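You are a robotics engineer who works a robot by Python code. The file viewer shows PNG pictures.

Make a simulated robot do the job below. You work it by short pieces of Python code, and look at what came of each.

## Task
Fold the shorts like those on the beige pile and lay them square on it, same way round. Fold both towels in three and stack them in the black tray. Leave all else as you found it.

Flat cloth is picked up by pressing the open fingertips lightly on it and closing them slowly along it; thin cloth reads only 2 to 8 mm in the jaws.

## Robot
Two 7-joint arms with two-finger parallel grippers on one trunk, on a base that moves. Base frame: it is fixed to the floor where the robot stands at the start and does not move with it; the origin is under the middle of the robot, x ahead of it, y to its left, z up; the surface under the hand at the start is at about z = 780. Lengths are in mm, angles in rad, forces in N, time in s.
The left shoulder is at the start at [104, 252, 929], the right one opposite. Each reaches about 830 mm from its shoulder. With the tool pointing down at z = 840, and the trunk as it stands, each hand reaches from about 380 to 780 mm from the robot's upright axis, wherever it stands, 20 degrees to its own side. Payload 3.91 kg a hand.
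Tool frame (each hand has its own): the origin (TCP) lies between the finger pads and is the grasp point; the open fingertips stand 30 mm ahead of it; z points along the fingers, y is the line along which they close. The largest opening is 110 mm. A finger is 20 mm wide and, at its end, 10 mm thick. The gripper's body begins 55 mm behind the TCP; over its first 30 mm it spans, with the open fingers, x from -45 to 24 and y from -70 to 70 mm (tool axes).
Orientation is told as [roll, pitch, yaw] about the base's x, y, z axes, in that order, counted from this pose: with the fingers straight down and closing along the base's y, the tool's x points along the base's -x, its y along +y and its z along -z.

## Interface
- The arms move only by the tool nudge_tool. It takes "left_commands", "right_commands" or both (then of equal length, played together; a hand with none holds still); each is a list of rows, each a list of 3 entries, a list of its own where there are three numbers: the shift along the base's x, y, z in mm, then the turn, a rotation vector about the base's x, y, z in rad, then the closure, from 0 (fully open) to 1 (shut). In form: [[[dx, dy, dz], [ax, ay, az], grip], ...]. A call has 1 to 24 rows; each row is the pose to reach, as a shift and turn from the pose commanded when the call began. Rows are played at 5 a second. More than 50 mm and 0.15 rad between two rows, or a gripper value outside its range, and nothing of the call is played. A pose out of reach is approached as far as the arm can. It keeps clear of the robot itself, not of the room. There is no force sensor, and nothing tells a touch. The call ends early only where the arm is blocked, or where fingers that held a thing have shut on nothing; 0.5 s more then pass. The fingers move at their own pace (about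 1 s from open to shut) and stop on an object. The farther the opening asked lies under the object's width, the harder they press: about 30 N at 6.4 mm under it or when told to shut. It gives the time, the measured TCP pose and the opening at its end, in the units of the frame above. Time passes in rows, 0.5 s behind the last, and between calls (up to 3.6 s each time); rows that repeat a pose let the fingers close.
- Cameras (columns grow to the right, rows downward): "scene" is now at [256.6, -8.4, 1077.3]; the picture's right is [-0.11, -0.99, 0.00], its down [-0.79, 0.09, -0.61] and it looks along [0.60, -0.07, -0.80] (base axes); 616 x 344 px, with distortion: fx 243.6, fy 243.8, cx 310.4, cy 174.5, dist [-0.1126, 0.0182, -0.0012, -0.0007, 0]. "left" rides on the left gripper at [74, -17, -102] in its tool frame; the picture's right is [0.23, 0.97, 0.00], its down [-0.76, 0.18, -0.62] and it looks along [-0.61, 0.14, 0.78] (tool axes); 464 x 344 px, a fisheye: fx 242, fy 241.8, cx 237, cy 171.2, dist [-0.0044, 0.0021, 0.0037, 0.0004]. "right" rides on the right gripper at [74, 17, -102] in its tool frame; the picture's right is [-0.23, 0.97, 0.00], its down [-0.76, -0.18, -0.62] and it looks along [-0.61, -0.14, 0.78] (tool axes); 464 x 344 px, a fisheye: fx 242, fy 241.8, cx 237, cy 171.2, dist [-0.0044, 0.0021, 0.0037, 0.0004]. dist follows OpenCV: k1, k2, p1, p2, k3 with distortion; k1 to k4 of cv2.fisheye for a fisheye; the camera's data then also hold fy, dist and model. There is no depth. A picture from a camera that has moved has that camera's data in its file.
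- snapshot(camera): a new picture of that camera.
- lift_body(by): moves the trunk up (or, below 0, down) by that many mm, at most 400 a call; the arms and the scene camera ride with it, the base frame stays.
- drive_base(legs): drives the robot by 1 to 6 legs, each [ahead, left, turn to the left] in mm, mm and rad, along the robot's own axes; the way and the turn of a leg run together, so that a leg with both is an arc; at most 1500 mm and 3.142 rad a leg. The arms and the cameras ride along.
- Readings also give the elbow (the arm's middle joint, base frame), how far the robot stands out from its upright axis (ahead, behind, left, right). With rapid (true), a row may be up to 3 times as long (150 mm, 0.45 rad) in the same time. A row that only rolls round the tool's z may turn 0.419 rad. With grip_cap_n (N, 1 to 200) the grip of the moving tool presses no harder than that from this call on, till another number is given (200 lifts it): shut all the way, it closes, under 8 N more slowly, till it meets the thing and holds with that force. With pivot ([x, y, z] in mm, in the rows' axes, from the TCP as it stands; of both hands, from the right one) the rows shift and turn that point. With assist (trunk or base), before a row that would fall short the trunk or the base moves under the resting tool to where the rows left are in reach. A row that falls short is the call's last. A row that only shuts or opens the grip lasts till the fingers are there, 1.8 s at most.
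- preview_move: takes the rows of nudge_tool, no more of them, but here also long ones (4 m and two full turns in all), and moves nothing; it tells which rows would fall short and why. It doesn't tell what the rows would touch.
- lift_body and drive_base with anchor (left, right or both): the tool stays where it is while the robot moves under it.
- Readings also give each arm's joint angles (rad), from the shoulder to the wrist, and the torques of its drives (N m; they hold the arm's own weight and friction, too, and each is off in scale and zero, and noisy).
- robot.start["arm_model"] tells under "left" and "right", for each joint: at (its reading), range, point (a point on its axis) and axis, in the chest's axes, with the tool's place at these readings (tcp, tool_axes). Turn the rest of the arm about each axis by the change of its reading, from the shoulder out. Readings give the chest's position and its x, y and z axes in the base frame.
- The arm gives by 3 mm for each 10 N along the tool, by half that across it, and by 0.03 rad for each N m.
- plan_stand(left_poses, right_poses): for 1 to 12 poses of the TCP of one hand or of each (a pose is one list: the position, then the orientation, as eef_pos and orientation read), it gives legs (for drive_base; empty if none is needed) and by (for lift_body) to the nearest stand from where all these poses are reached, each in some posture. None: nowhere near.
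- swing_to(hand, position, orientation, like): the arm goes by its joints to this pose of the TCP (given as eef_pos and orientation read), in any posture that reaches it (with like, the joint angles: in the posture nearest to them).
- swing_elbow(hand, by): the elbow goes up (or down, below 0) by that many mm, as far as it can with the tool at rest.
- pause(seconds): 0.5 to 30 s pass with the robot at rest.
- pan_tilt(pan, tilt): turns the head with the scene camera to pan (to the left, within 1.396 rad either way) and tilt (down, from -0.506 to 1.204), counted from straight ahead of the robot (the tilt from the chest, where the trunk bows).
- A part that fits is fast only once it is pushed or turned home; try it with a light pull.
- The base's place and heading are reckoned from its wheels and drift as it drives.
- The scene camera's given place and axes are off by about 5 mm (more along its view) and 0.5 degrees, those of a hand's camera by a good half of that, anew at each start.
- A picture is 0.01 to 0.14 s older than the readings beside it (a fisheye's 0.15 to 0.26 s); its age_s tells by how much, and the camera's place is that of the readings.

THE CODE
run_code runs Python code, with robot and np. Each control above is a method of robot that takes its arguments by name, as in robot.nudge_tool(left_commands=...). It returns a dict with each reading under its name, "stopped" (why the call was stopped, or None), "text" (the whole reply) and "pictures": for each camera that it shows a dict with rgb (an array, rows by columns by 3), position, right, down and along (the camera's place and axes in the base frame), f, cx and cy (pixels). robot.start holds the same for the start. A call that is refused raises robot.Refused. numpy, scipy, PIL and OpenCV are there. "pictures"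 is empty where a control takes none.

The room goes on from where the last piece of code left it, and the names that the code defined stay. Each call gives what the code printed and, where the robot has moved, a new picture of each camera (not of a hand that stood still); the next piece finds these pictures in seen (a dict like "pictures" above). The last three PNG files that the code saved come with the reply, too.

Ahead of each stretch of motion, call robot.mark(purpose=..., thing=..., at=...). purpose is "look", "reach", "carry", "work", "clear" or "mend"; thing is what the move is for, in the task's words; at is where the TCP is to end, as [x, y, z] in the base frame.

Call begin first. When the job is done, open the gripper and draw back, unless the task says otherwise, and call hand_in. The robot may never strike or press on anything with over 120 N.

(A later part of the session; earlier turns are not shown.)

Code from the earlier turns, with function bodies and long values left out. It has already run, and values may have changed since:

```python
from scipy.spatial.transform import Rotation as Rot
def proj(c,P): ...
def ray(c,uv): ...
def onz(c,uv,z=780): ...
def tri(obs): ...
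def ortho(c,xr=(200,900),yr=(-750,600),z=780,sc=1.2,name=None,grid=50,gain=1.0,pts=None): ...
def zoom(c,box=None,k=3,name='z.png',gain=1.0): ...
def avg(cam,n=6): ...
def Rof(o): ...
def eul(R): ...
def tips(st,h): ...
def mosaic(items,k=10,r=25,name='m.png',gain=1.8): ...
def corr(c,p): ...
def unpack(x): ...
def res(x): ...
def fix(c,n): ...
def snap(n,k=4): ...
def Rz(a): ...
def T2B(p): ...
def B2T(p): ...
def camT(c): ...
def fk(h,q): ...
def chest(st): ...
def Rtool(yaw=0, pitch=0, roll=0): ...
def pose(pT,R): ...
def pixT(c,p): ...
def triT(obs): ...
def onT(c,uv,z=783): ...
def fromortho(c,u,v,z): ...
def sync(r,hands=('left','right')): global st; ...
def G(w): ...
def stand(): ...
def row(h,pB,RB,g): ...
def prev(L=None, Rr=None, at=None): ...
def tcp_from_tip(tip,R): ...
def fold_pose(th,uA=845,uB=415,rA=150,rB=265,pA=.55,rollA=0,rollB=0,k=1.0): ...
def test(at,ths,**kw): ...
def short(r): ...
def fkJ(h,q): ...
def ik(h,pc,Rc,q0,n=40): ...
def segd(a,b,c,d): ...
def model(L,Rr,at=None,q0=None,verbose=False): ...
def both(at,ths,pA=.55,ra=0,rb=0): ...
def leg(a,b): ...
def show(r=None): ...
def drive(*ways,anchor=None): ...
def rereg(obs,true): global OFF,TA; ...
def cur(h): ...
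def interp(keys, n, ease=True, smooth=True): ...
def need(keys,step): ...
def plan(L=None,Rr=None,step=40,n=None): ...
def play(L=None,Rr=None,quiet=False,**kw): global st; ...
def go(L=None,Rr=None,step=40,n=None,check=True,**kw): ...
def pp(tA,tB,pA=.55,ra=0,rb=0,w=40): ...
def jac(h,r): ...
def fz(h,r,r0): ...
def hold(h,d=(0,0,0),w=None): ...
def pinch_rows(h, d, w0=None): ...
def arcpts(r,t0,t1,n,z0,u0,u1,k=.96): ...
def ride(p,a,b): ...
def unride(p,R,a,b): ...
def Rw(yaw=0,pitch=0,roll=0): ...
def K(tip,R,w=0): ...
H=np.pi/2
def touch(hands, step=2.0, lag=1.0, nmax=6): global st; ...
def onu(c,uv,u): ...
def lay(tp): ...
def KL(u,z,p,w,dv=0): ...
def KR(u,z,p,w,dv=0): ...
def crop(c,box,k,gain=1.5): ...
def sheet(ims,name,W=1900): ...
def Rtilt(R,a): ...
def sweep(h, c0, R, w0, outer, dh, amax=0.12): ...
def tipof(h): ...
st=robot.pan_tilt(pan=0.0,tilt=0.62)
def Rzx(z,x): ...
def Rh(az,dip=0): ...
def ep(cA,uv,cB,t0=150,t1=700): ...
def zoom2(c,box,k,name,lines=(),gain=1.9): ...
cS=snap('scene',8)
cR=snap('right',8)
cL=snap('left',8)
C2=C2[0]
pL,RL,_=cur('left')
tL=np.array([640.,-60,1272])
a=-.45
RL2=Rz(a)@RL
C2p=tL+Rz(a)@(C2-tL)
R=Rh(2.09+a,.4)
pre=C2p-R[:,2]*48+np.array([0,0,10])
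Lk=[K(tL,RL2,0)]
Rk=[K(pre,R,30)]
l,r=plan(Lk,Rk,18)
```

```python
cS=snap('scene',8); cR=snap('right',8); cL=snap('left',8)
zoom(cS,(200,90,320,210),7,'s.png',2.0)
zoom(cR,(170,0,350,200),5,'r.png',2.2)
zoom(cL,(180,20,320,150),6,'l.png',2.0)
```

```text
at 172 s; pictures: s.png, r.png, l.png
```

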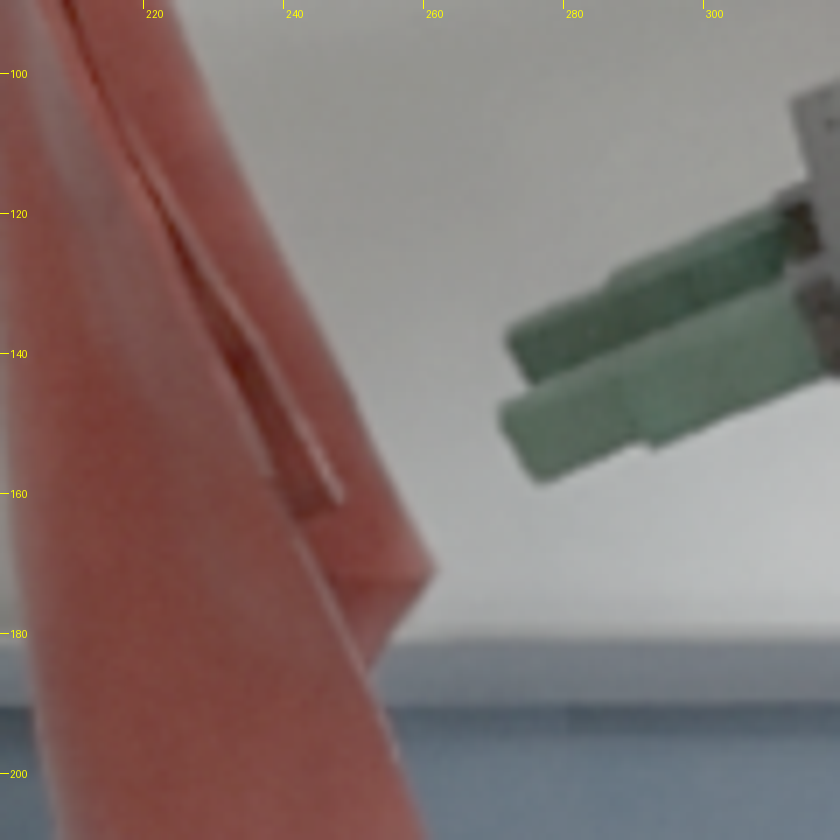

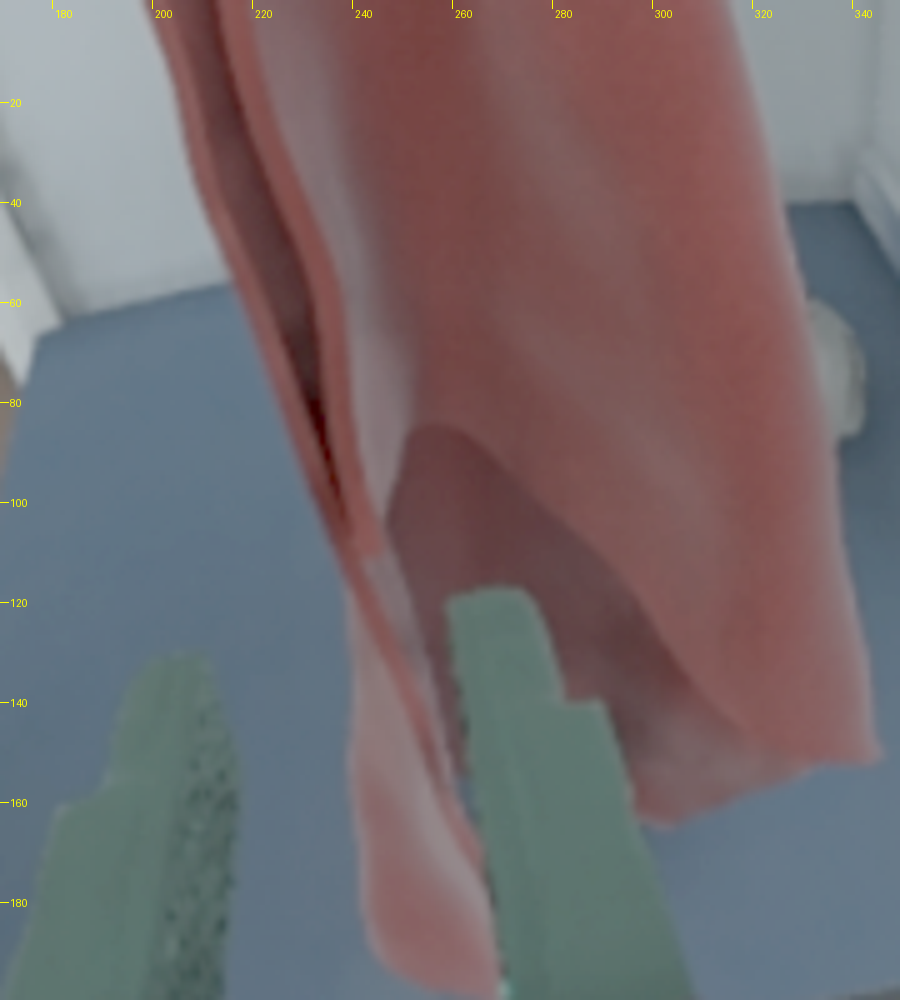

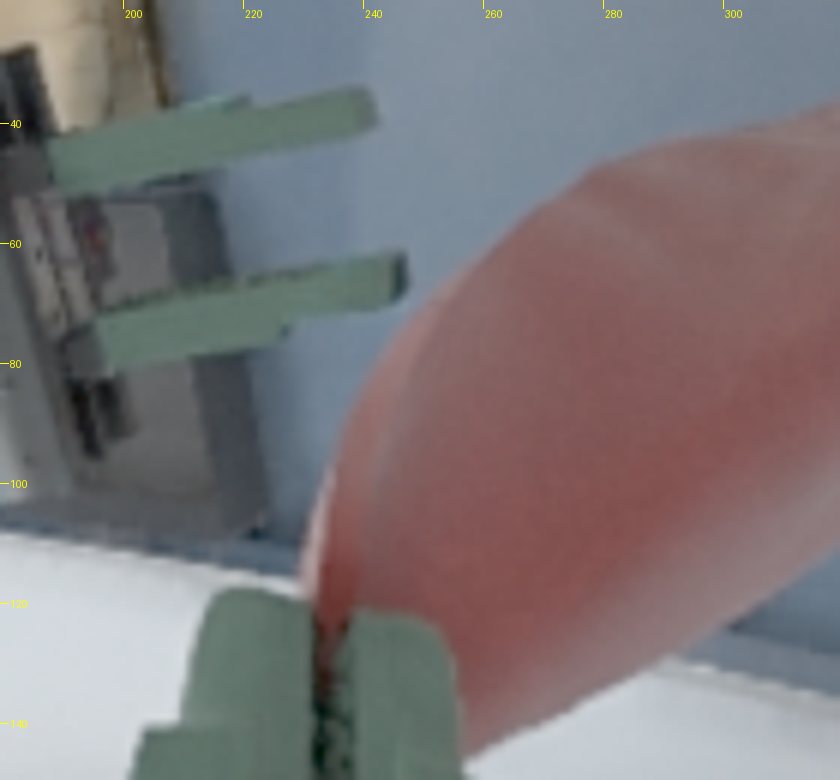

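```python
pR=B2T(st['right_eef_pos']);_,RR,_=cur('right');tipR=pR+RR[:,2]*30
def tf(P): return (RR.T@(np.array(P)-tipR)).round(1)
def along_ep(cA,uv,cB,poly):
    L,P=ep(cA,uv,cB,200,700);poly=np.array(poly,float)
    ys=L[:,1];xs=np.interp(ys,poly[:,1],poly[:,0],left=np.nan,right=np.nan);d=L[:,0]-xs
    i=np.nanargmin(np.abs(d));return L[i],B2T(P[i])
C2,e=triT([(cS,(248,161)),(cR,(243.5,110.5))]);print('C2',C2,e,tf(C2))
e1=[(214.5,0),(220,22),(227,40),(234,54),(236,70),(237.5,88),(240.5,100),(243.5,110.5)]
e4=[(200,0),(207,20),(211,36),(220,60),(229,83),(238,107),(244,120),(251,136),(259,156),(264,168)]
for p in [(246,157.5),(241,147),(236,138),(230,128),(223,116)]:
    uv,P=along_ep(cS,p,cR,e1);print('e1',p,uv.round(),P.round(),tf(P))
for p in [(255,195),(250,182),(246,174),(241,164),(237,155),(231,142),(226,130),(221,119)]:
    uv,P=along_ep(cS,p,cR,e4);print('e4',p,uv.round(),P.round(),tf(P))
print('pleat',triT([(cS,(262,171)),(cR,(345,151))]),tf(triT([(cS,(262,171)),(cR,(345,151))])[0]))
print('valley',[ (p,ep(cR,(253,85),cS,120,330)[0][p].round()) for p in range(0,200,25)])
# finger tips as seen
for y in (-15,15):
    for x in (10,-10):
        P=tipR+RR@[x,y,0];print((x,y),pixT(cS,P).round(1),pixT(cR,P).round(1),pixT(cL,P).round(1))
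```

```text
C2 [ 626.4 -123.6 1076.3] [[-0.8, -0.7], [-0.1, 2.2]] [-8.8  2.8 56.7]
e1 (246, 157.5) [242. 107.] [ 626. -122. 1082.] [-3.   2.8 55.5]
e1 (241, 147) [238.  85.] [ 627. -117. 1102.] [17.9  4.3 52.9]
e1 (236, 138) [235.  64.] [ 628. -111. 1119.] [35.5  5.7 51.9]
e1 (230, 128) [227.  39.] [ 627. -104. 1138.] [55.5  4.5 50.4]
e1 (223, 116) [217.  11.] [ 625.  -97. 1160.] [78.1  3.2 48.5]
e4 (255, 195) [262. 162.] [ 632. -126.  992.] [-87.3   8.   87.3]
e4 (250, 182) [253. 142.] [ 627. -122. 1028.] [-52.4   3.3  77.1]
e4 (246, 174) [247. 127.] [ 624. -118. 1048.] [-32.2   1.1  73.1]
e4 (241, 164) [237. 108.] [ 621. -113. 1073.] [-8.2 -2.3 68. ]
e4 (237, 155) [231.  90.] [ 619. -110. 1092.] [10.9 -3.6 63.8]
e4 (231, 142) [220.  63.] [ 617. -105. 1118.] [36.9 -5.3 58.4]
e4 (226, 130) [210.  38.] [ 615. -101. 1140.] [58.9 -7.  53.1]
e4 (221, 119) [204.  15.] [ 616.  -97. 1158.] [77.6 -6.1 50.1]
pleat (array([ 729.8, -121.6,  983.6]), [[-1.1, -0.7], [-0.2, 2.5]]) [-96.2 106.   88. ]
valley [(0, array([272., 117.])), (25, array([261., 128.])), (50, array([251., 138.])), (75, array([241., 147.])), (100, array([231., 156.])), (125, array([222., 165.])), (150, array([214., 173.])), (175, array([205., 181.]))]
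(10, -15) [270.2 144.2] [210.5 130.1] [237.6  44.3]
(-10, -15) [276.  153.9] [219.2 155.9] [241.2  42.4]
(10, 15) [271.1 135.8] [258.5 120.3] [242.1  66. ]
(-10, 15) [276.5 145.1] [264.1 147.4] [245.4  62.9]
at 172 s; pictures: none, as the robot has not moved
```

```python
tip0=tipR.copy();R0=RR.copy()
off=cur('right')[0]-pR;print(off)
def TK(x,y,z,w): return K(tip0+off+R0@[x,y,z],R0,w)
rows=[TK(1,2,12,27),TK(2,4,28,24),TK(3,6,44,22),TK(4,7,55,22),TK(4,7,61,22),TK(4,11,62,22),TK(4,17,62,22),TK(4,22,63,22),TK(4,22,67,22),TK(4,21,71,22)]
robot.mark(purpose='reach',thing='red towel, second corner',at=list(T2B(rows[-1][0])))
play(None,rows)
```

```text
[0.0793 1.515  0.1746]
left T [ 640.4  -43.4 1296.7] cmd [ 640.5  -42.  1296. ] z [-0.02 -0.6  -0.8 ] w 2.7 elbow [ 406.  112. 1256.] tq [22.27, -0.09, 3.99, 2.73, 0.73, 0.37, -0.14] q [2.449, 0.339, -0.986, 0.648, 1.883, -1.99, 0.3]
right T [ 644.4 -132.1 1094.5] cmd [ 645.3 -130.2 1094.4] z [-0.06  0.92 -0.39] w 23.5 elbow [ 440. -516. 1105.] tq [21.67, 0.24, 7.28, 1.11, 0.6, -0.6, -0.03] q [1.991, 0.195, -1.26, 1.105, -0.89, 0.988, -0.955]
stand [  47.949 -220.527   -0.008] stopped None t 174.7 chest z 1128.9
at 175 s; pictures: scene, right
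```

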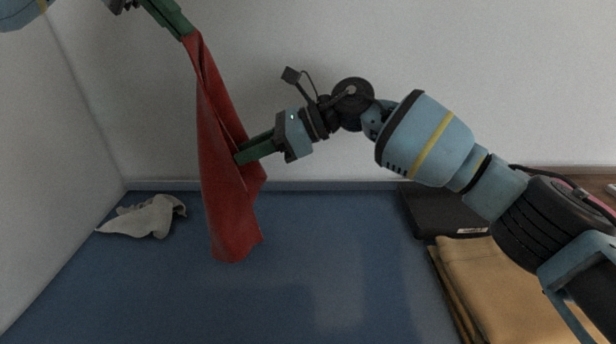

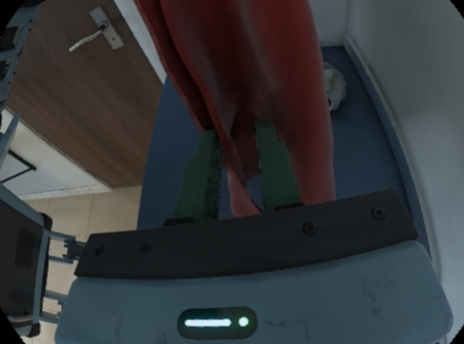

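```python
cS=snap('scene',8); cR=snap('right',8)
zoom(cS,(200,110,290,200),9,'s.png',2.2)
zoom(cR,(160,50,310,200),7,'r.png',2.4)
```

```text
at 176 s; pictures: s.png, r.png
```

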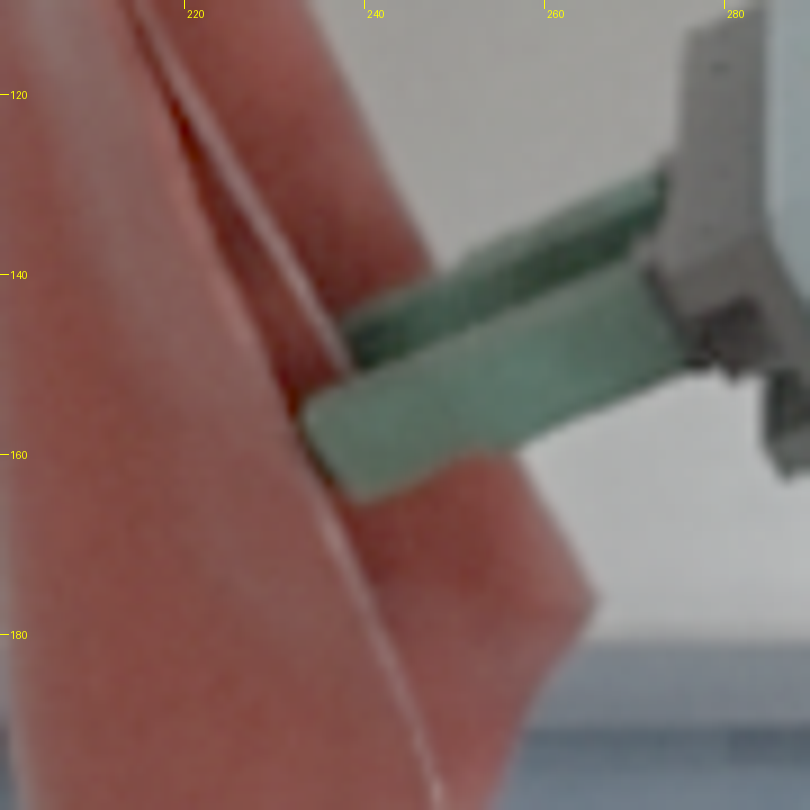

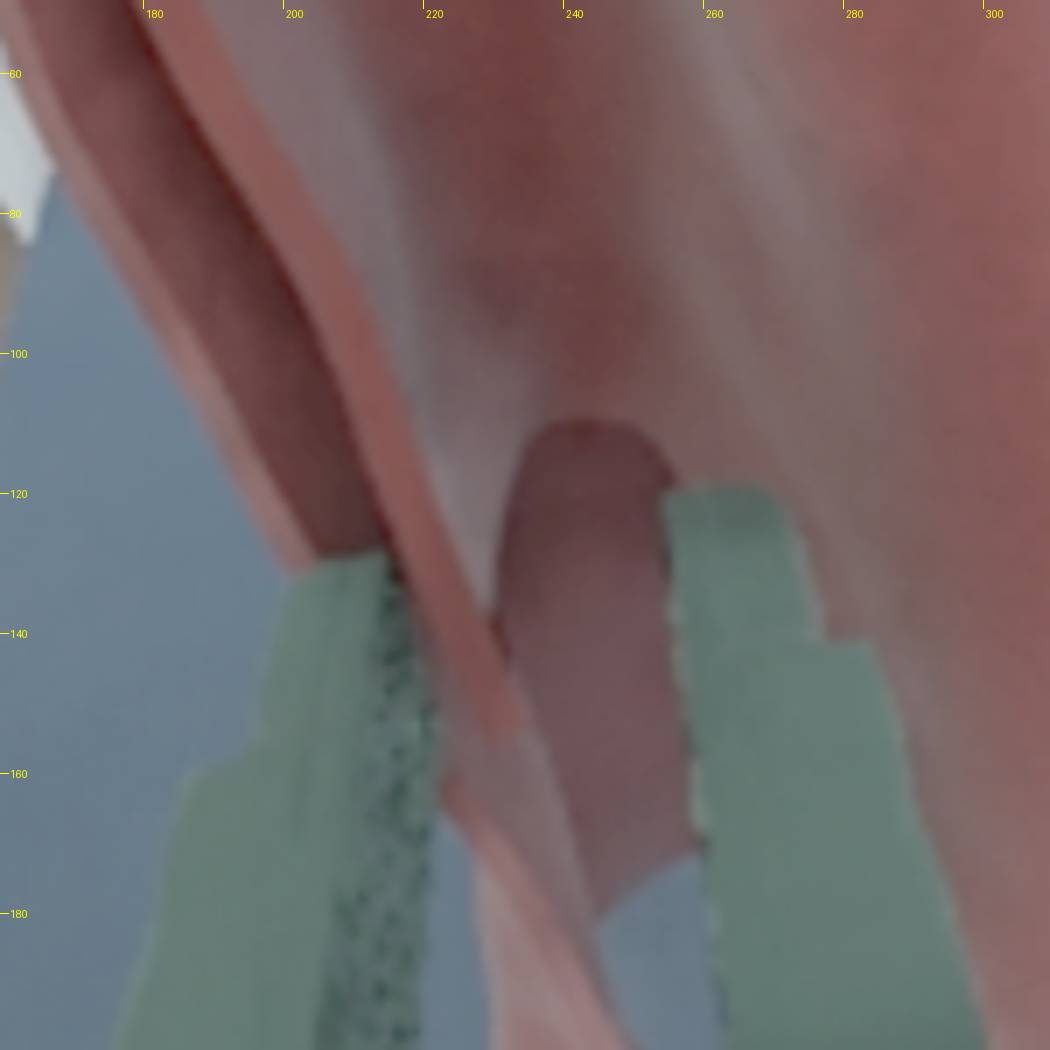

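```python
rows=[TK(6,25,74,22),TK(8,30,79,22),TK(9,33,85,22)]
play(None,rows,quiet=True)
cS=snap('scene',8); cR=snap('right',8)
zoom(cS,(200,110,290,200),9,'s.png',2.2)
zoom(cR,(160,50,310,200),7,'r.png',2.4)
```

```text
at 180 s; pictures: scene, right, s.png, r.png
```

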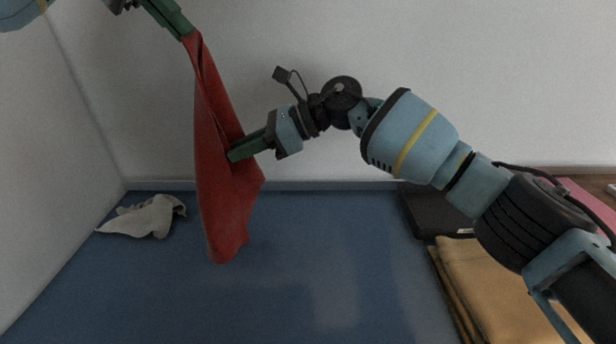

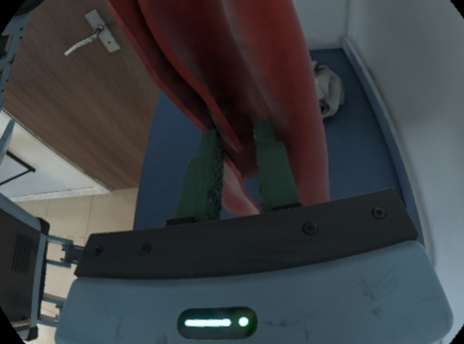

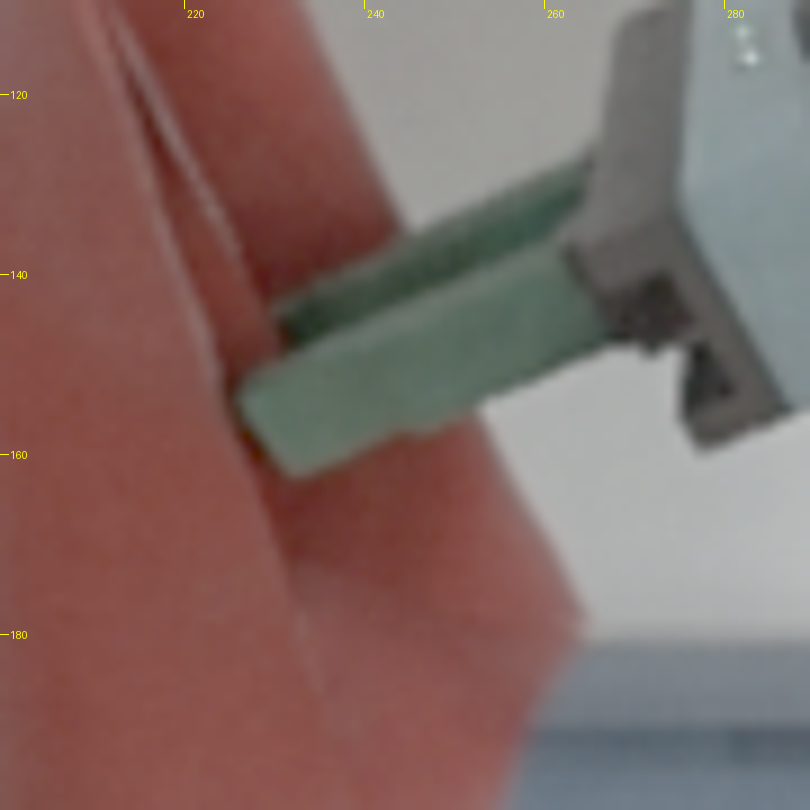

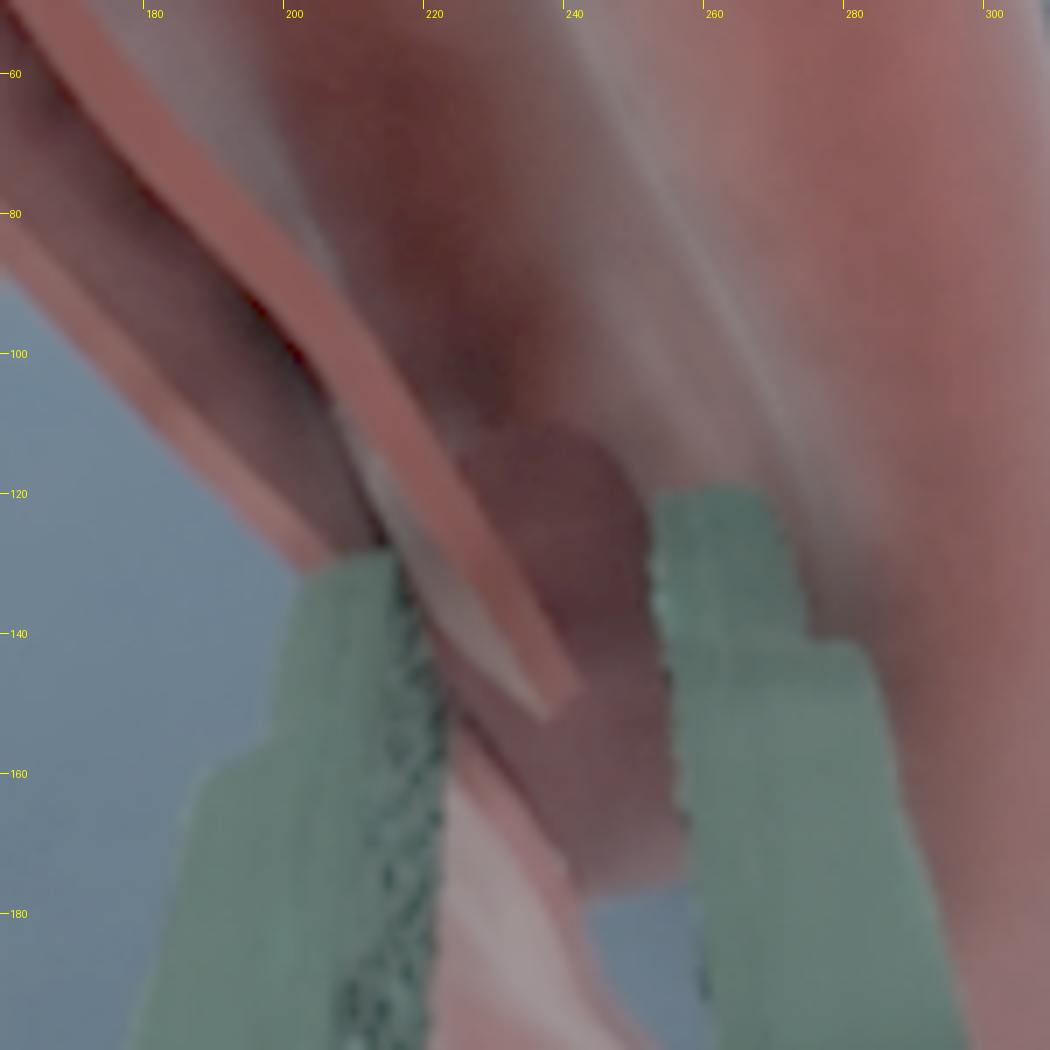

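```python
rows=[TK(8,28,87,21),TK(7,23,89,14),TK(7,18,90,0),TK(7,17,90,0),TK(7,17,90,0)]
play(None,rows)
cS=snap('scene',8); cR=snap('right',8)
zoom(cS,(200,110,290,200),9,'s.png',2.2)
zoom(cR,(160,50,310,200),7,'r.png',2.4)
```

```text
left T [ 640.4  -43.4 1296.7] cmd [ 640.5  -42.  1296. ] z [-0.02 -0.6  -0.8 ] w 2.7 elbow [ 406.  112. 1256.] tq [22.31, 0.28, 3.83, 2.63, 0.69, 0.39, -0.14] q [2.449, 0.339, -0.986, 0.648, 1.883, -1.99, 0.3]
right T [ 640.3 -113.7 1089.7] cmd [ 640.1 -111.9 1089.8] z [-0.06  0.92 -0.39] w 2.6 elbow [ 441. -504. 1103.] tq [21.84, -0.84, 7.7, 0.9, 0.73, -0.4, -0.16] q [1.986, 0.159, -1.269, 1.096, -0.906, 0.962, -0.942]
stand [  47.949 -220.527   -0.008] stopped None t 181.5 chest z 1128.9
at 184 s; pictures: scene, right, s.png, r.png
```

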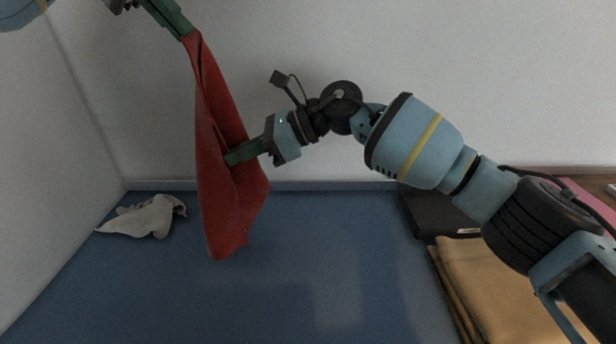

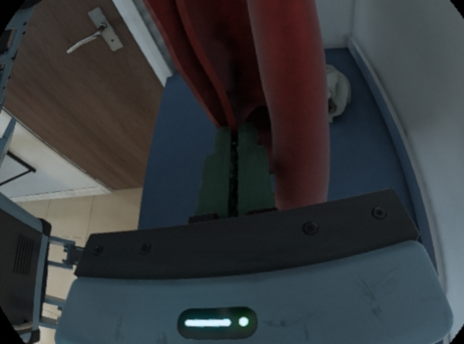

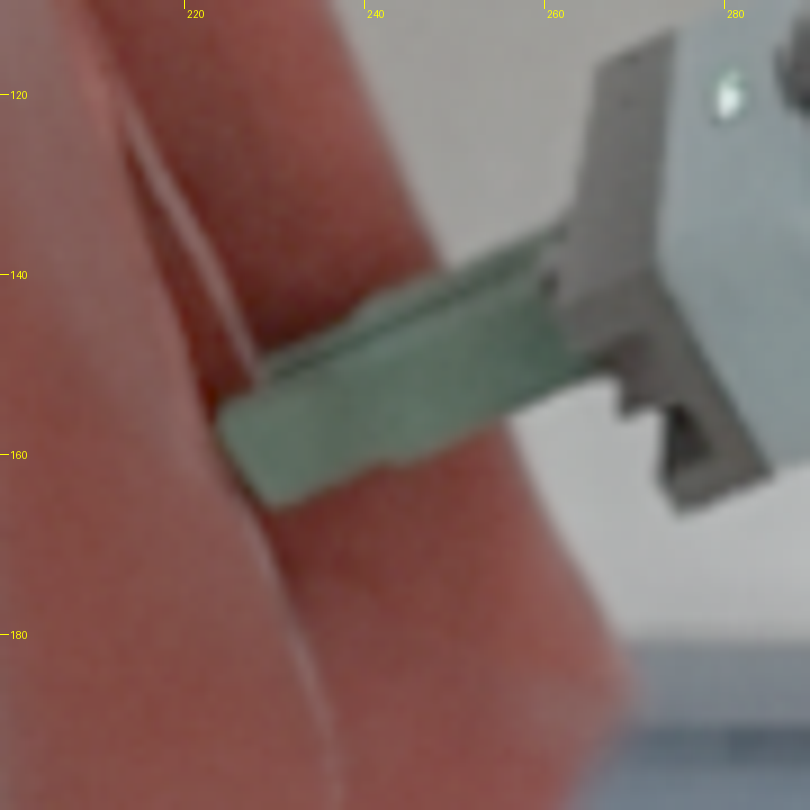

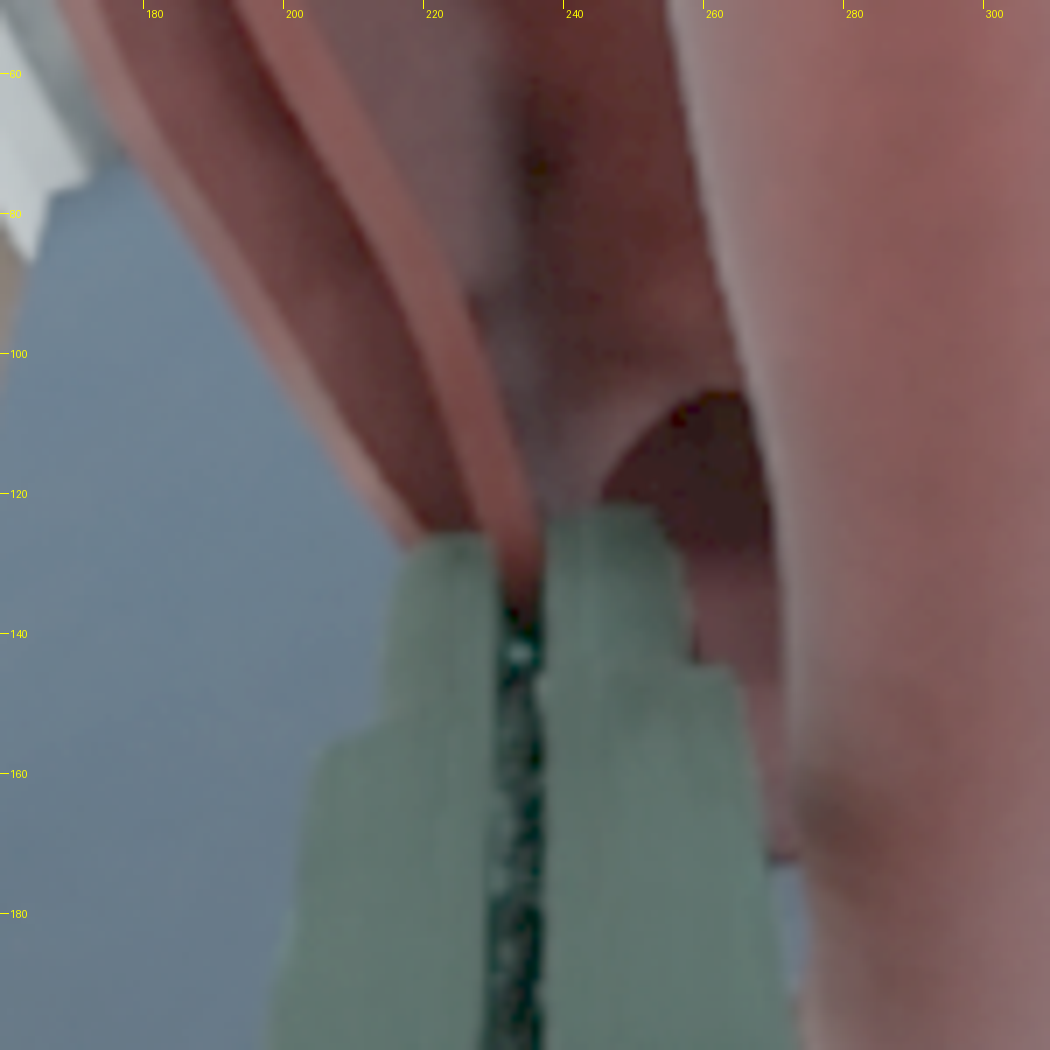

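```python
from scipy.spatial.transform import Slerp
def sl(Ra,Rb,s): return Slerp([0,1],Rot.from_matrix([Ra,Rb]))(s).as_matrix()
tL0=tipof('left');tR0=tipof('right');RL0=cur('left')[1];RR0=cur('right')[1]
d0=tR0-tL0;th0=np.arctan2(-d0[1],-d0[2]);print(d0,th0)
def spread(tL1,RL1,RR1,d=195):
    Lk=[];Rk=[]
    for s in (.25,.5,.75,1):
        tl=tL0+(np.array(tL1)-tL0)*s;th=th0+(H-th0)*s
        tr=tl+np.array([d0[0]*(1-s),-d*np.sin(th),-d*np.cos(th)])
        Lk.append(K(tl,sl(RL0,RL1,s),0));Rk.append(K(tr,sl(RR0,RR1,s),0))
    return Lk,Rk
for u,z,p,ro in [(720,1255,.6,.25),(720,1255,.8,.25),(720,1255,.8,.1),(720,1255,1.0,.15)]:
    Lk,Rk=spread((u,-103,z),Rw(-H,p,-ro),Rw(-H,p,ro))
    l,r=plan(Lk,Rk,25);o,q=model(l,r)
    print(u,z,p,ro,len(l),short(prev(l[-24:],r[-24:])),o[::3],q['left'].round(2),q['right'].round(2))
print([ (j['range']) for j in robot.start['arm_model']['left']['joints']] if 'joints' in robot.start['arm_model']['left'] else robot.start['arm_model']['left'].keys())
```

```text
[  -1.8538  -24.3271 -193.9081] 0.12480477151126677
720 1255 0.6 0.25 23 ok [(218, 1, 0, 112), (221, 0, 0, 99), (223, 0, 0, 87), (223, 0, 1, 84), (220, 0, 0, 87), (216, 0, 1, 95), (211, 0, 0, 103), (208, 0, 0, 110)] [ 2.47  0.35 -1.24  1.07  1.43 -1.57 -0.74] [ 2.66  0.23 -1.63  0.97 -1.39  1.37 -0.71]
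720 1255 0.8 0.25 25 ok [(218, 1, 0, 112), (221, 0, 0, 105), (223, 0, 0, 101), (223, 0, 0, 103), (220, 0, 1, 109), (217, 0, 1, 119), (211, 0, 0, 128), (207, 0, 0, 137), (205, 0, 0, 144)] [ 2.44  0.45 -1.26  1.34  1.28 -1.46 -0.56] [ 2.69  0.33 -1.69  1.25 -1.57  1.2  -0.48]
720 1255 0.8 0.1 26 ok [(218, 1, 0, 112), (220, 0, 0, 100), (222, 0, 0, 91), (221, 0, 1, 88), (218, 0, 1, 92), (213, 0, 1, 100), (207, 0, 0, 110), (203, 0, 0, 119), (200, 0, 0, 126)] [ 2.49  0.4  -1.34  1.3   1.26 -1.51 -0.63] [ 2.72  0.27 -1.72  1.2  -1.59  1.28 -0.56]
720 1255 1.0 0.15 27 ok [(218, 1, 0, 113), (220, 0, 0, 107), (222, 0, 0, 105), (222, 0, 1, 108), (219, 0, 1, 116), (214, 0, 1, 125), (209, 0, 1, 136), (204, 0, 0, 145), (201, 0, 0, 153)] [ 2.45  0.49 -1.35  1.52  1.08 -1.4  -0.45] [ 2.74  0.35 -1.78  1.44 -1.81  1.14 -0.3 ]
dict_keys(['at', 'range', 'point', 'axis', 'slides', 'tcp', 'tool_axes'])
at 184 s; pictures: scene
```

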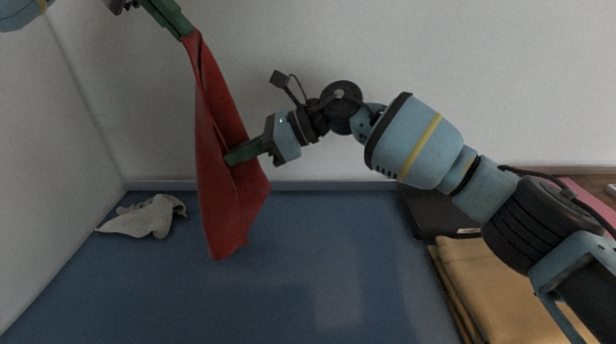

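```python
Lk,Rk=spread((750,-103,1258),Rw(-H,.65,-.25),Rw(-H,.65,.25),196)
robot.mark(purpose='work',thing='red towel: spread it by its short edge',at=list(T2B(Rk[-1][0])))
go(Lk,Rk,step=27)
```

```text
left T [ 731.4  -98.2 1281.5] cmd [ 731.8  -97.1 1281.1] z [ 0.6  -0.2  -0.77] w 2.7 elbow [ 410.   92. 1258.] tq [22.08, 1.19, 5.62, 0.63, -0.1, 0.67, -0.14] q [2.491, 0.288, -1.262, 0.934, 1.401, -1.508, -0.81]
right T [ 730.9 -305.7 1281. ] cmd [ 731.8 -304.9 1281.1] z [ 0.6   0.2  -0.77] w 2.6 elbow [ 388. -505. 1297.] tq [20.27, 2.38, 5.2, -2.59, -0.24, -0.74, -0.03] q [2.649, 0.169, -1.641, 0.831, -1.414, 1.332, -0.789]
stand [  47.949 -220.527   -0.008] stopped None t 188.4 chest z 1125.9
at 189 s; pictures: scene, right, left
```

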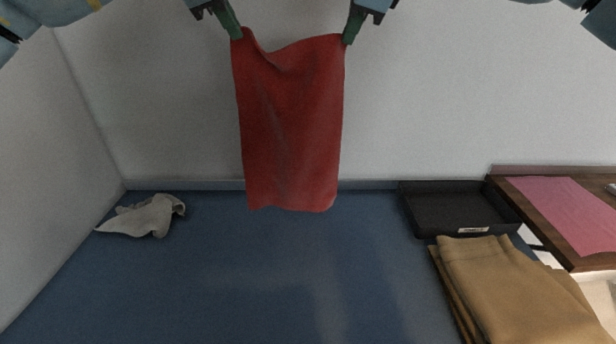

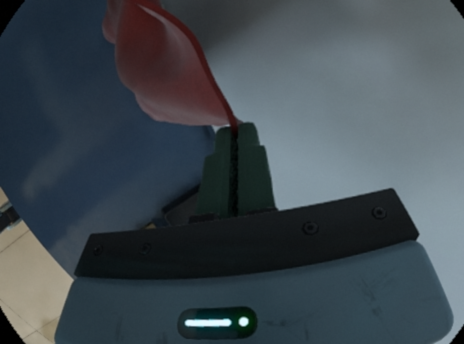

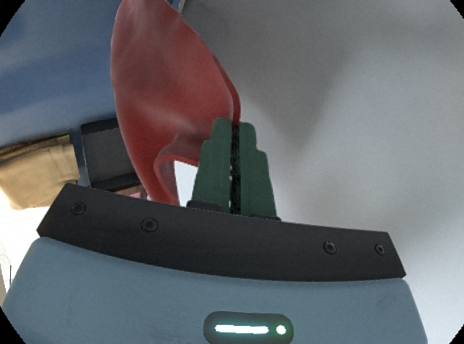

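```python
cS=snap('scene',8); cR=snap('right',6); cL=snap('left',6)
zoom(cS,(200,0,380,230),5,'s.png',2.0)
zoom(cR,(60,0,300,200),4,'r.png',2.0)
zoom(cL,(60,0,300,220),4,'l.png',2.0)
```

```text
at 192 s; pictures: s.png, r.png, l.png
```

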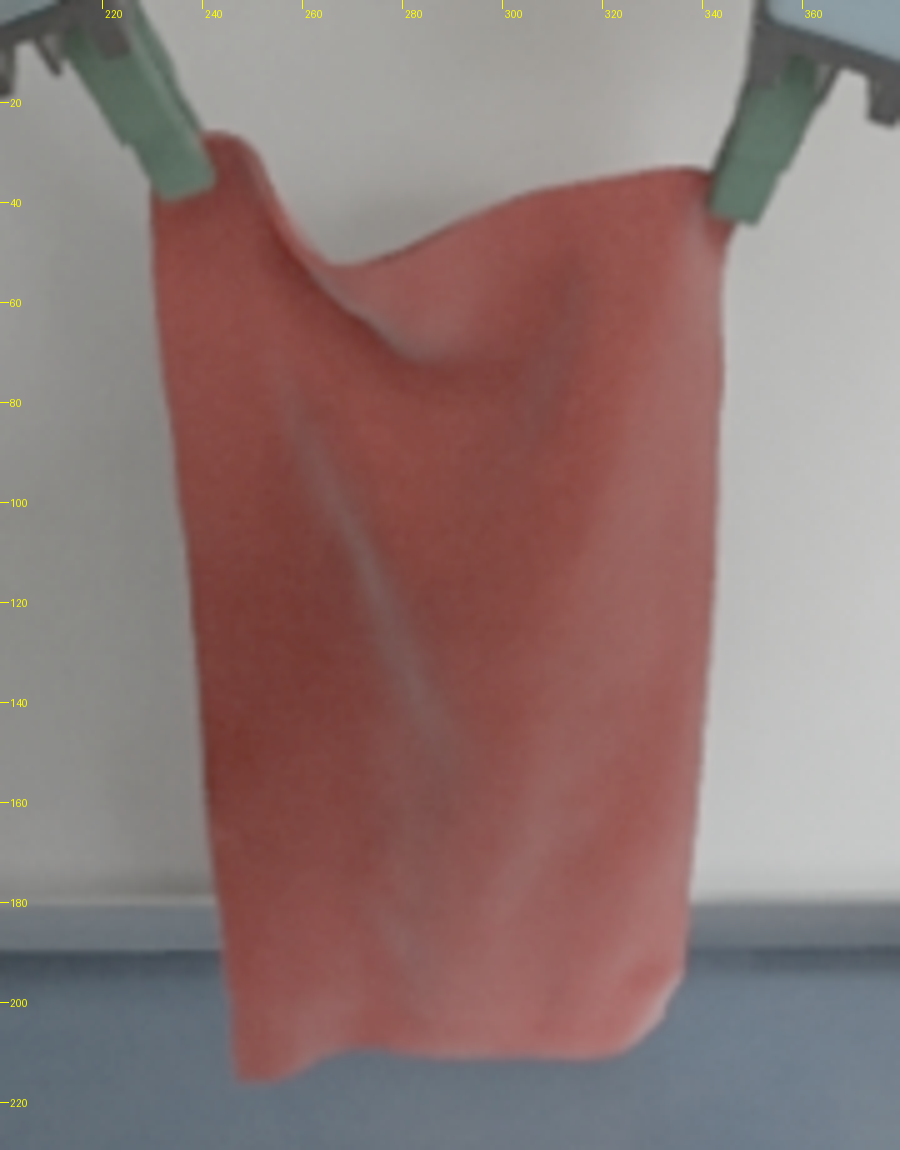

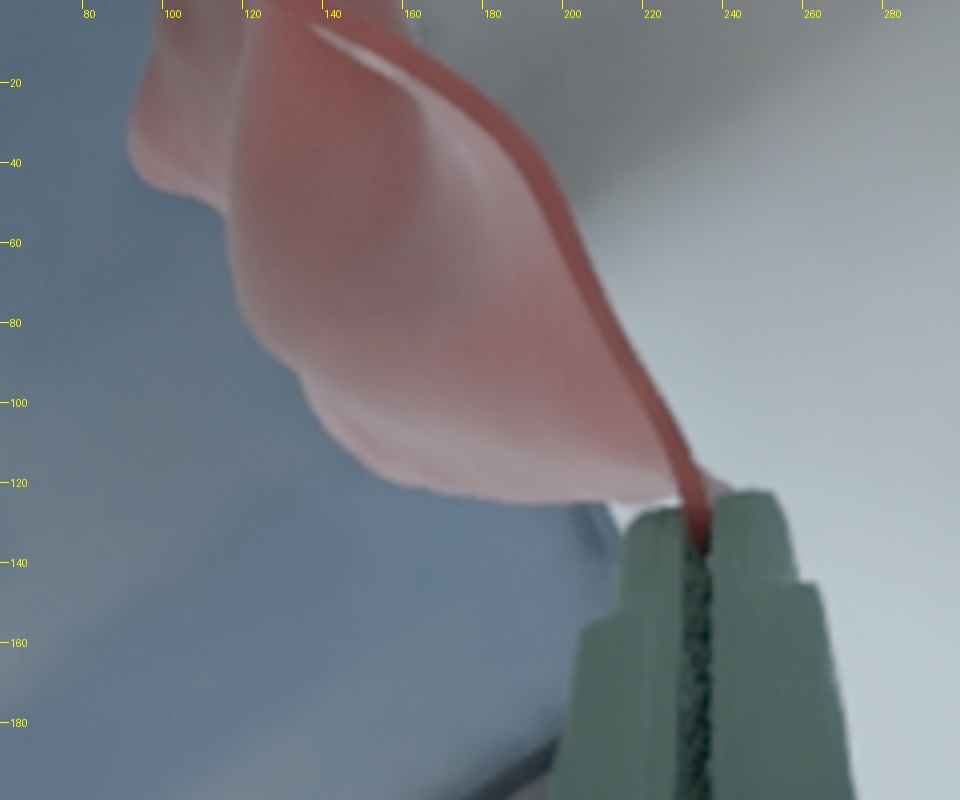

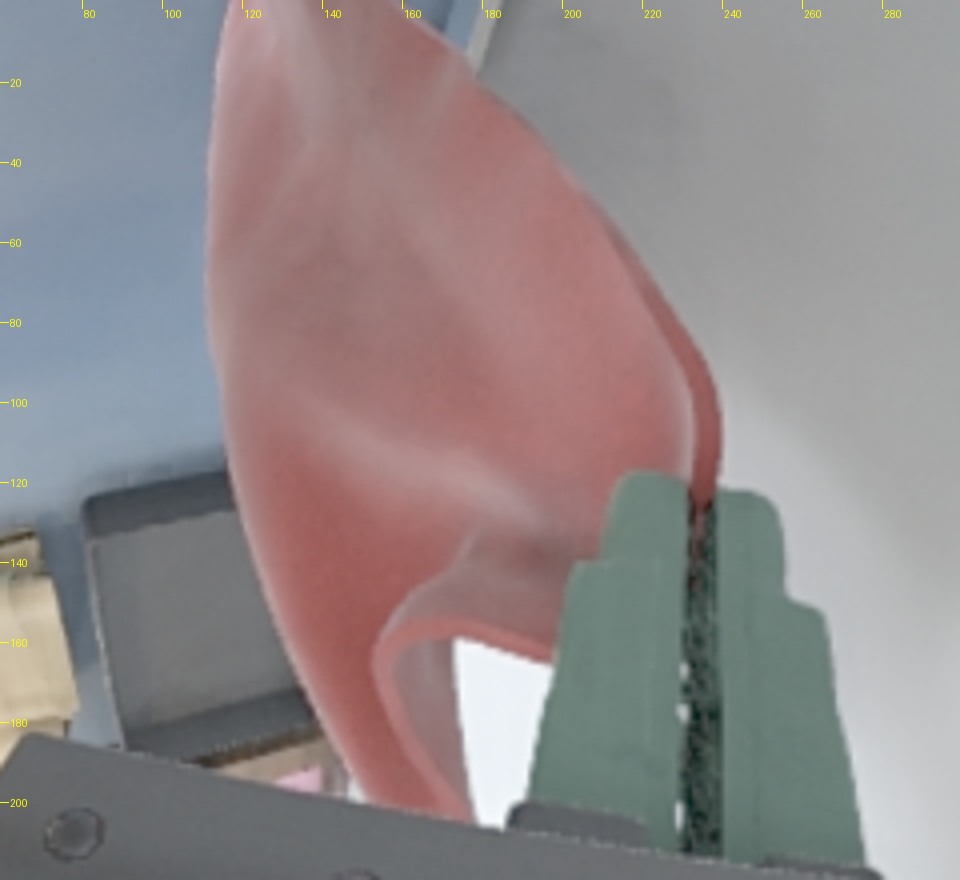

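```python
def match(cA,uv,cB,poly,t0=250,t1=800):
    L,P=ep(cA,uv,cB,t0,t1);poly=np.array(poly,float)
    s=np.linspace(0,len(poly)-1,300);Q=np.stack([np.interp(s,range(len(poly)),poly[:,k]) for k in(0,1)],1)
    D=np.linalg.norm(L[:,None]-Q[None],axis=2);i,j=np.unravel_index(np.nanargmin(D),D.shape)
    return B2T(P[i]).round(),round(D[i,j],1)
eL=[(197,164),(175,157),(160,158),(155,166),(158,180),(168,195),(176,205)]
eR=[(232,120),(222,98),(207,70),(198,45),(187,30),(165,15),(135,2)]
for p in [(247,27),(252,35),(258,47),(266,53),(280,50)]: print(p,match(cS,p,cL,eL))
for p in [(266,53),(280,50),(300,40),(320,35),(337,33)]: print(p,match(cS,p,cR,eR))
for p in [(246,215),(270,209),(324,210),(336,194)]: print(p,[onu(cS,p,u).round() for u in (720,740,760,780)])
print(match(cS,(250,216),cR,[(92,30),(92,40),(97,46),(108,48),(116,54)],400,900))
print(match(cS,(322,210),cR,[(120,75),(125,86),(134,92),(140,106),(155,118)],400,900))
```

```text
(247, 27) (array([ 708., -133., 1275.]), np.float64(0.5))
(252, 35) (array([ 709., -140., 1262.]), np.float64(0.3))
(258, 47) (array([ 730., -144., 1241.]), np.float64(1.0))
(266, 53) (array([ 717., -159., 1233.]), np.float64(0.3))
(280, 50) (array([ 723., -183., 1237.]), np.float64(0.7))
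(266, 53) (array([ 736., -156., 1230.]), np.float64(36.8))
(280, 50) (array([ 732., -182., 1235.]), np.float64(10.1))
(300, 40) (array([ 744., -217., 1250.]), np.float64(0.9))
(320, 35) (array([ 747., -252., 1258.]), np.float64(1.1))
(337, 33) (array([ 748., -282., 1262.]), np.float64(0.6))
(246, 215) [array([720., -68., 846.]), array([740., -61., 826.]), array([760., -54., 806.]), array([780., -47., 786.])]
(270, 209) [array([ 720., -133.,  868.]), array([ 740., -129.,  848.]), array([ 760., -125.,  829.]), array([ 780., -121.,  810.])]
(324, 210) [array([ 720., -271.,  863.]), array([ 740., -273.,  844.]), array([ 760., -275.,  824.]), array([ 780., -277.,  805.])]
(336, 194) [array([ 720., -299.,  916.]), array([ 740., -302.,  899.]), array([ 760., -305.,  882.]), array([ 780., -308.,  866.])]
(array([734., -73., 828.]), np.float64(0.1))
(array([ 778., -271.,  807.]), np.float64(0.1))
at 192 s; pictures: none, as the robot has not moved
```

```python
ZL,ZR=777.,782.5
def two(u,h,p,d,vc=-200,ro=.12,du=0,dh=0,w=0):
    return K((u+du,vc+d/2,ZL+h+dh),Rw(-H,p,-ro),w),K((u-du,vc-d/2,ZR+h-dh),Rw(-H,p,ro),w)
ks=[two(782,470,.62,218,ro=.18,dh=-3),two(778,435,.6,224,ro=.14,dh=-4),two(700,362,.55,224,dh=-4),two(590,255,.42,224,du=2,dh=-3),two(470,138,.25,224,du=3,dh=-2)]
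Lk=[k[0] for k in ks];Rk=[k[1] for k in ks]
l,r=plan(Lk,Rk,20);o,q=model(l,r);print(len(l),o[::3],q)
ks2=[two(540,115,.1,224),two(600,55,-.15,224),two(620,12,-.3,224)]
l2,r2=plan(Lk+[k[0] for k in ks2],Rk+[k[1] for k in ks2],45);print(len(l2),short(prev(l2[-24:],r2[-24:])),model(l2,r2)[0][::2])
```

```text
32 [(214, 0, 0, 81), (228, 0, 1, 54), (231, 0, 0, 84), (231, 0, 0, 127), (231, 0, 0, 163), (231, 0, 0, 188), (231, 0, 0, 207), (231, 0, 0, 221), (231, 0, 0, 231), (231, 0, 0, 237), (231, 0, 0, 241)] {'left': array([ 2.0021,  0.791 , -1.4677,  2.2959,  1.3295, -1.511 , -0.0445]), 'right': array([ 2.4372,  0.5727, -1.8946,  2.2383, -1.6659,  1.1874,  0.1137])}
21 ok [(221, 0, 0, 66), (231, 0, 0, 75), (231, 0, 0, 128), (230, 0, 0, 173), (231, 0, 0, 203), (231, 0, 0, 226), (231, 0, 0, 241), (231, 0, 0, 231), (231, 0, 0, 195), (231, 0, 0, 152), (231, 0, 0, 106)]
at 192 s; pictures: scene
```

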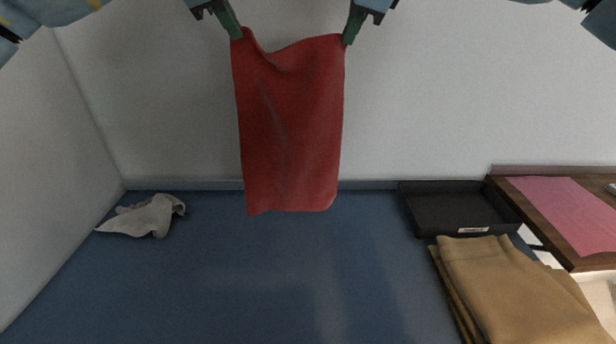

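```python
robot.mark(purpose='work',thing='red towel: lay it flat on the table',at=list(T2B(Rk[-1][0])))
go(Lk,Rk,step=22)
st=robot.pan_tilt(pan=0,tilt=.95)
cS=snap('scene',8)
ortho(camT(cS),(400,900),(-420,20),783,2,'o.png',50,1.8)
```

```text
left T [465.1 -86.1 942.9] cmd [465.6 -84.5 941.9] z [ 0.25 -0.12 -0.96] w 2.7 elbow [ 371.  240. 1107.] tq [16.54, 1.19, 7.15, 0.35, 0.06, 0.02, -0.11] q [2.021, 0.791, -1.487, 2.299, 1.332, -1.499, -0.04]
right T [ 459.4 -316.5  951.1] cmd [ 459.6 -315.5  951.4] z [ 0.25  0.11 -0.96] w 2.6 elbow [ 384. -632. 1222.] tq [15.27, -0.71, 7.16, -2.03, 0.0, 0.05, -0.01] q [2.468, 0.564, -1.93, 2.241, -1.662, 1.157, 0.122]
stand [  47.949 -220.527   -0.008] stopped None t 198.5 chest z 1126.1
at 200 s; pictures: scene, right, left, o.png
```

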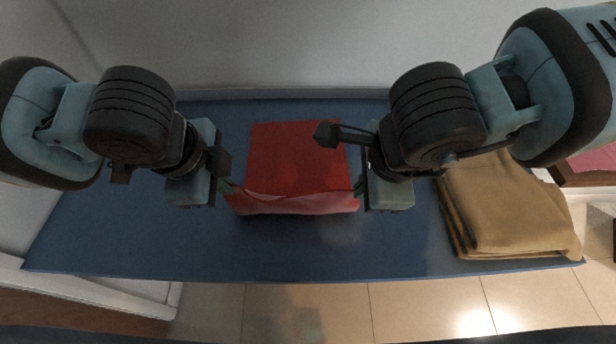

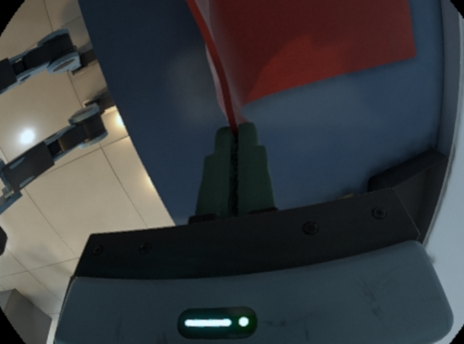

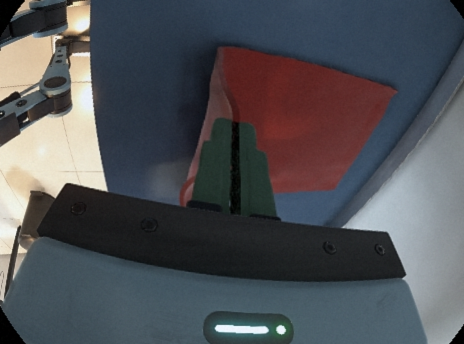

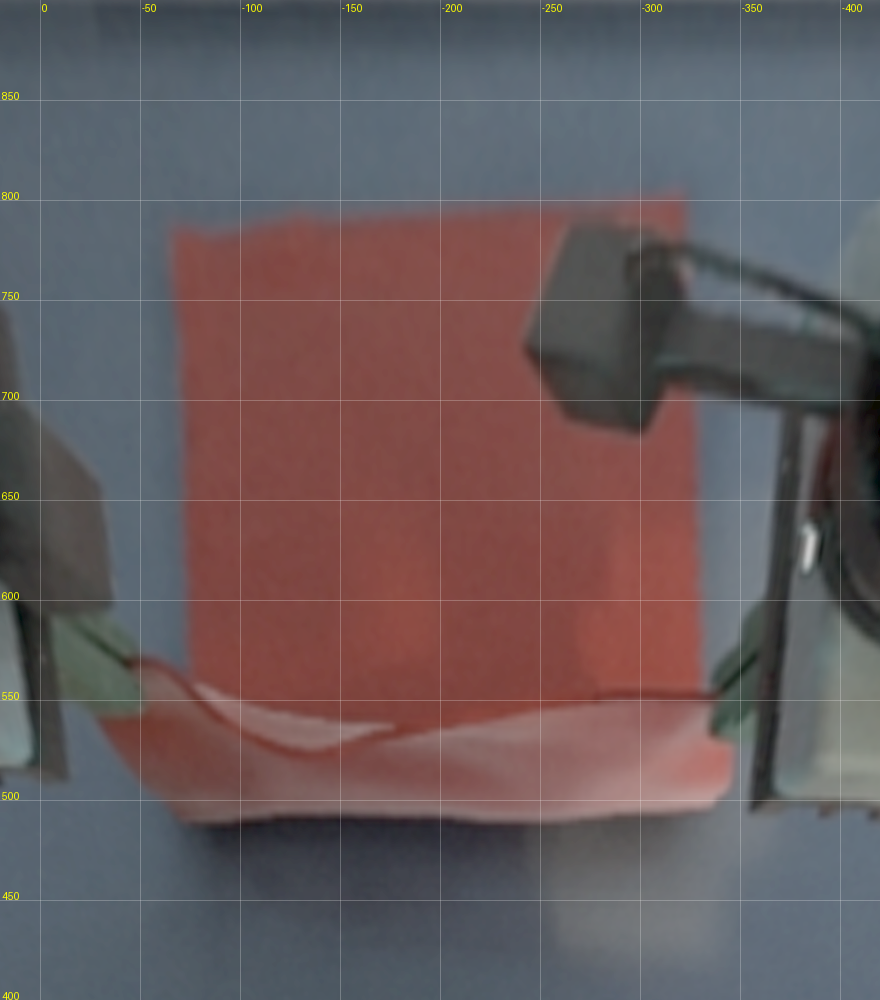

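```python
cR=snap('right',6); cL=snap('left',6)
zoom(cL,(300,60,420,210),6,'l.png',1.8);zoom(cR,(360,10,450,90),8,'r.png',1.8);zoom(cS,(230,100,360,160),7,'s.png',1.8)
print(onT(cL,(397,91),780),onT(cL,(334,190),780),onT(cR,(415,58),785),onT(cS,(251,124),784),onT(cS,(341,118),784))
```

```text
[[780.  -70.8 780. ]] [[ 796.  -325.7  780. ]] [[ 808.  -323.5  785. ]] [[778.3 -64.7 784. ]] [[ 801.2 -328.3  784. ]]
at 200 s; pictures: l.png, r.png, s.png
```

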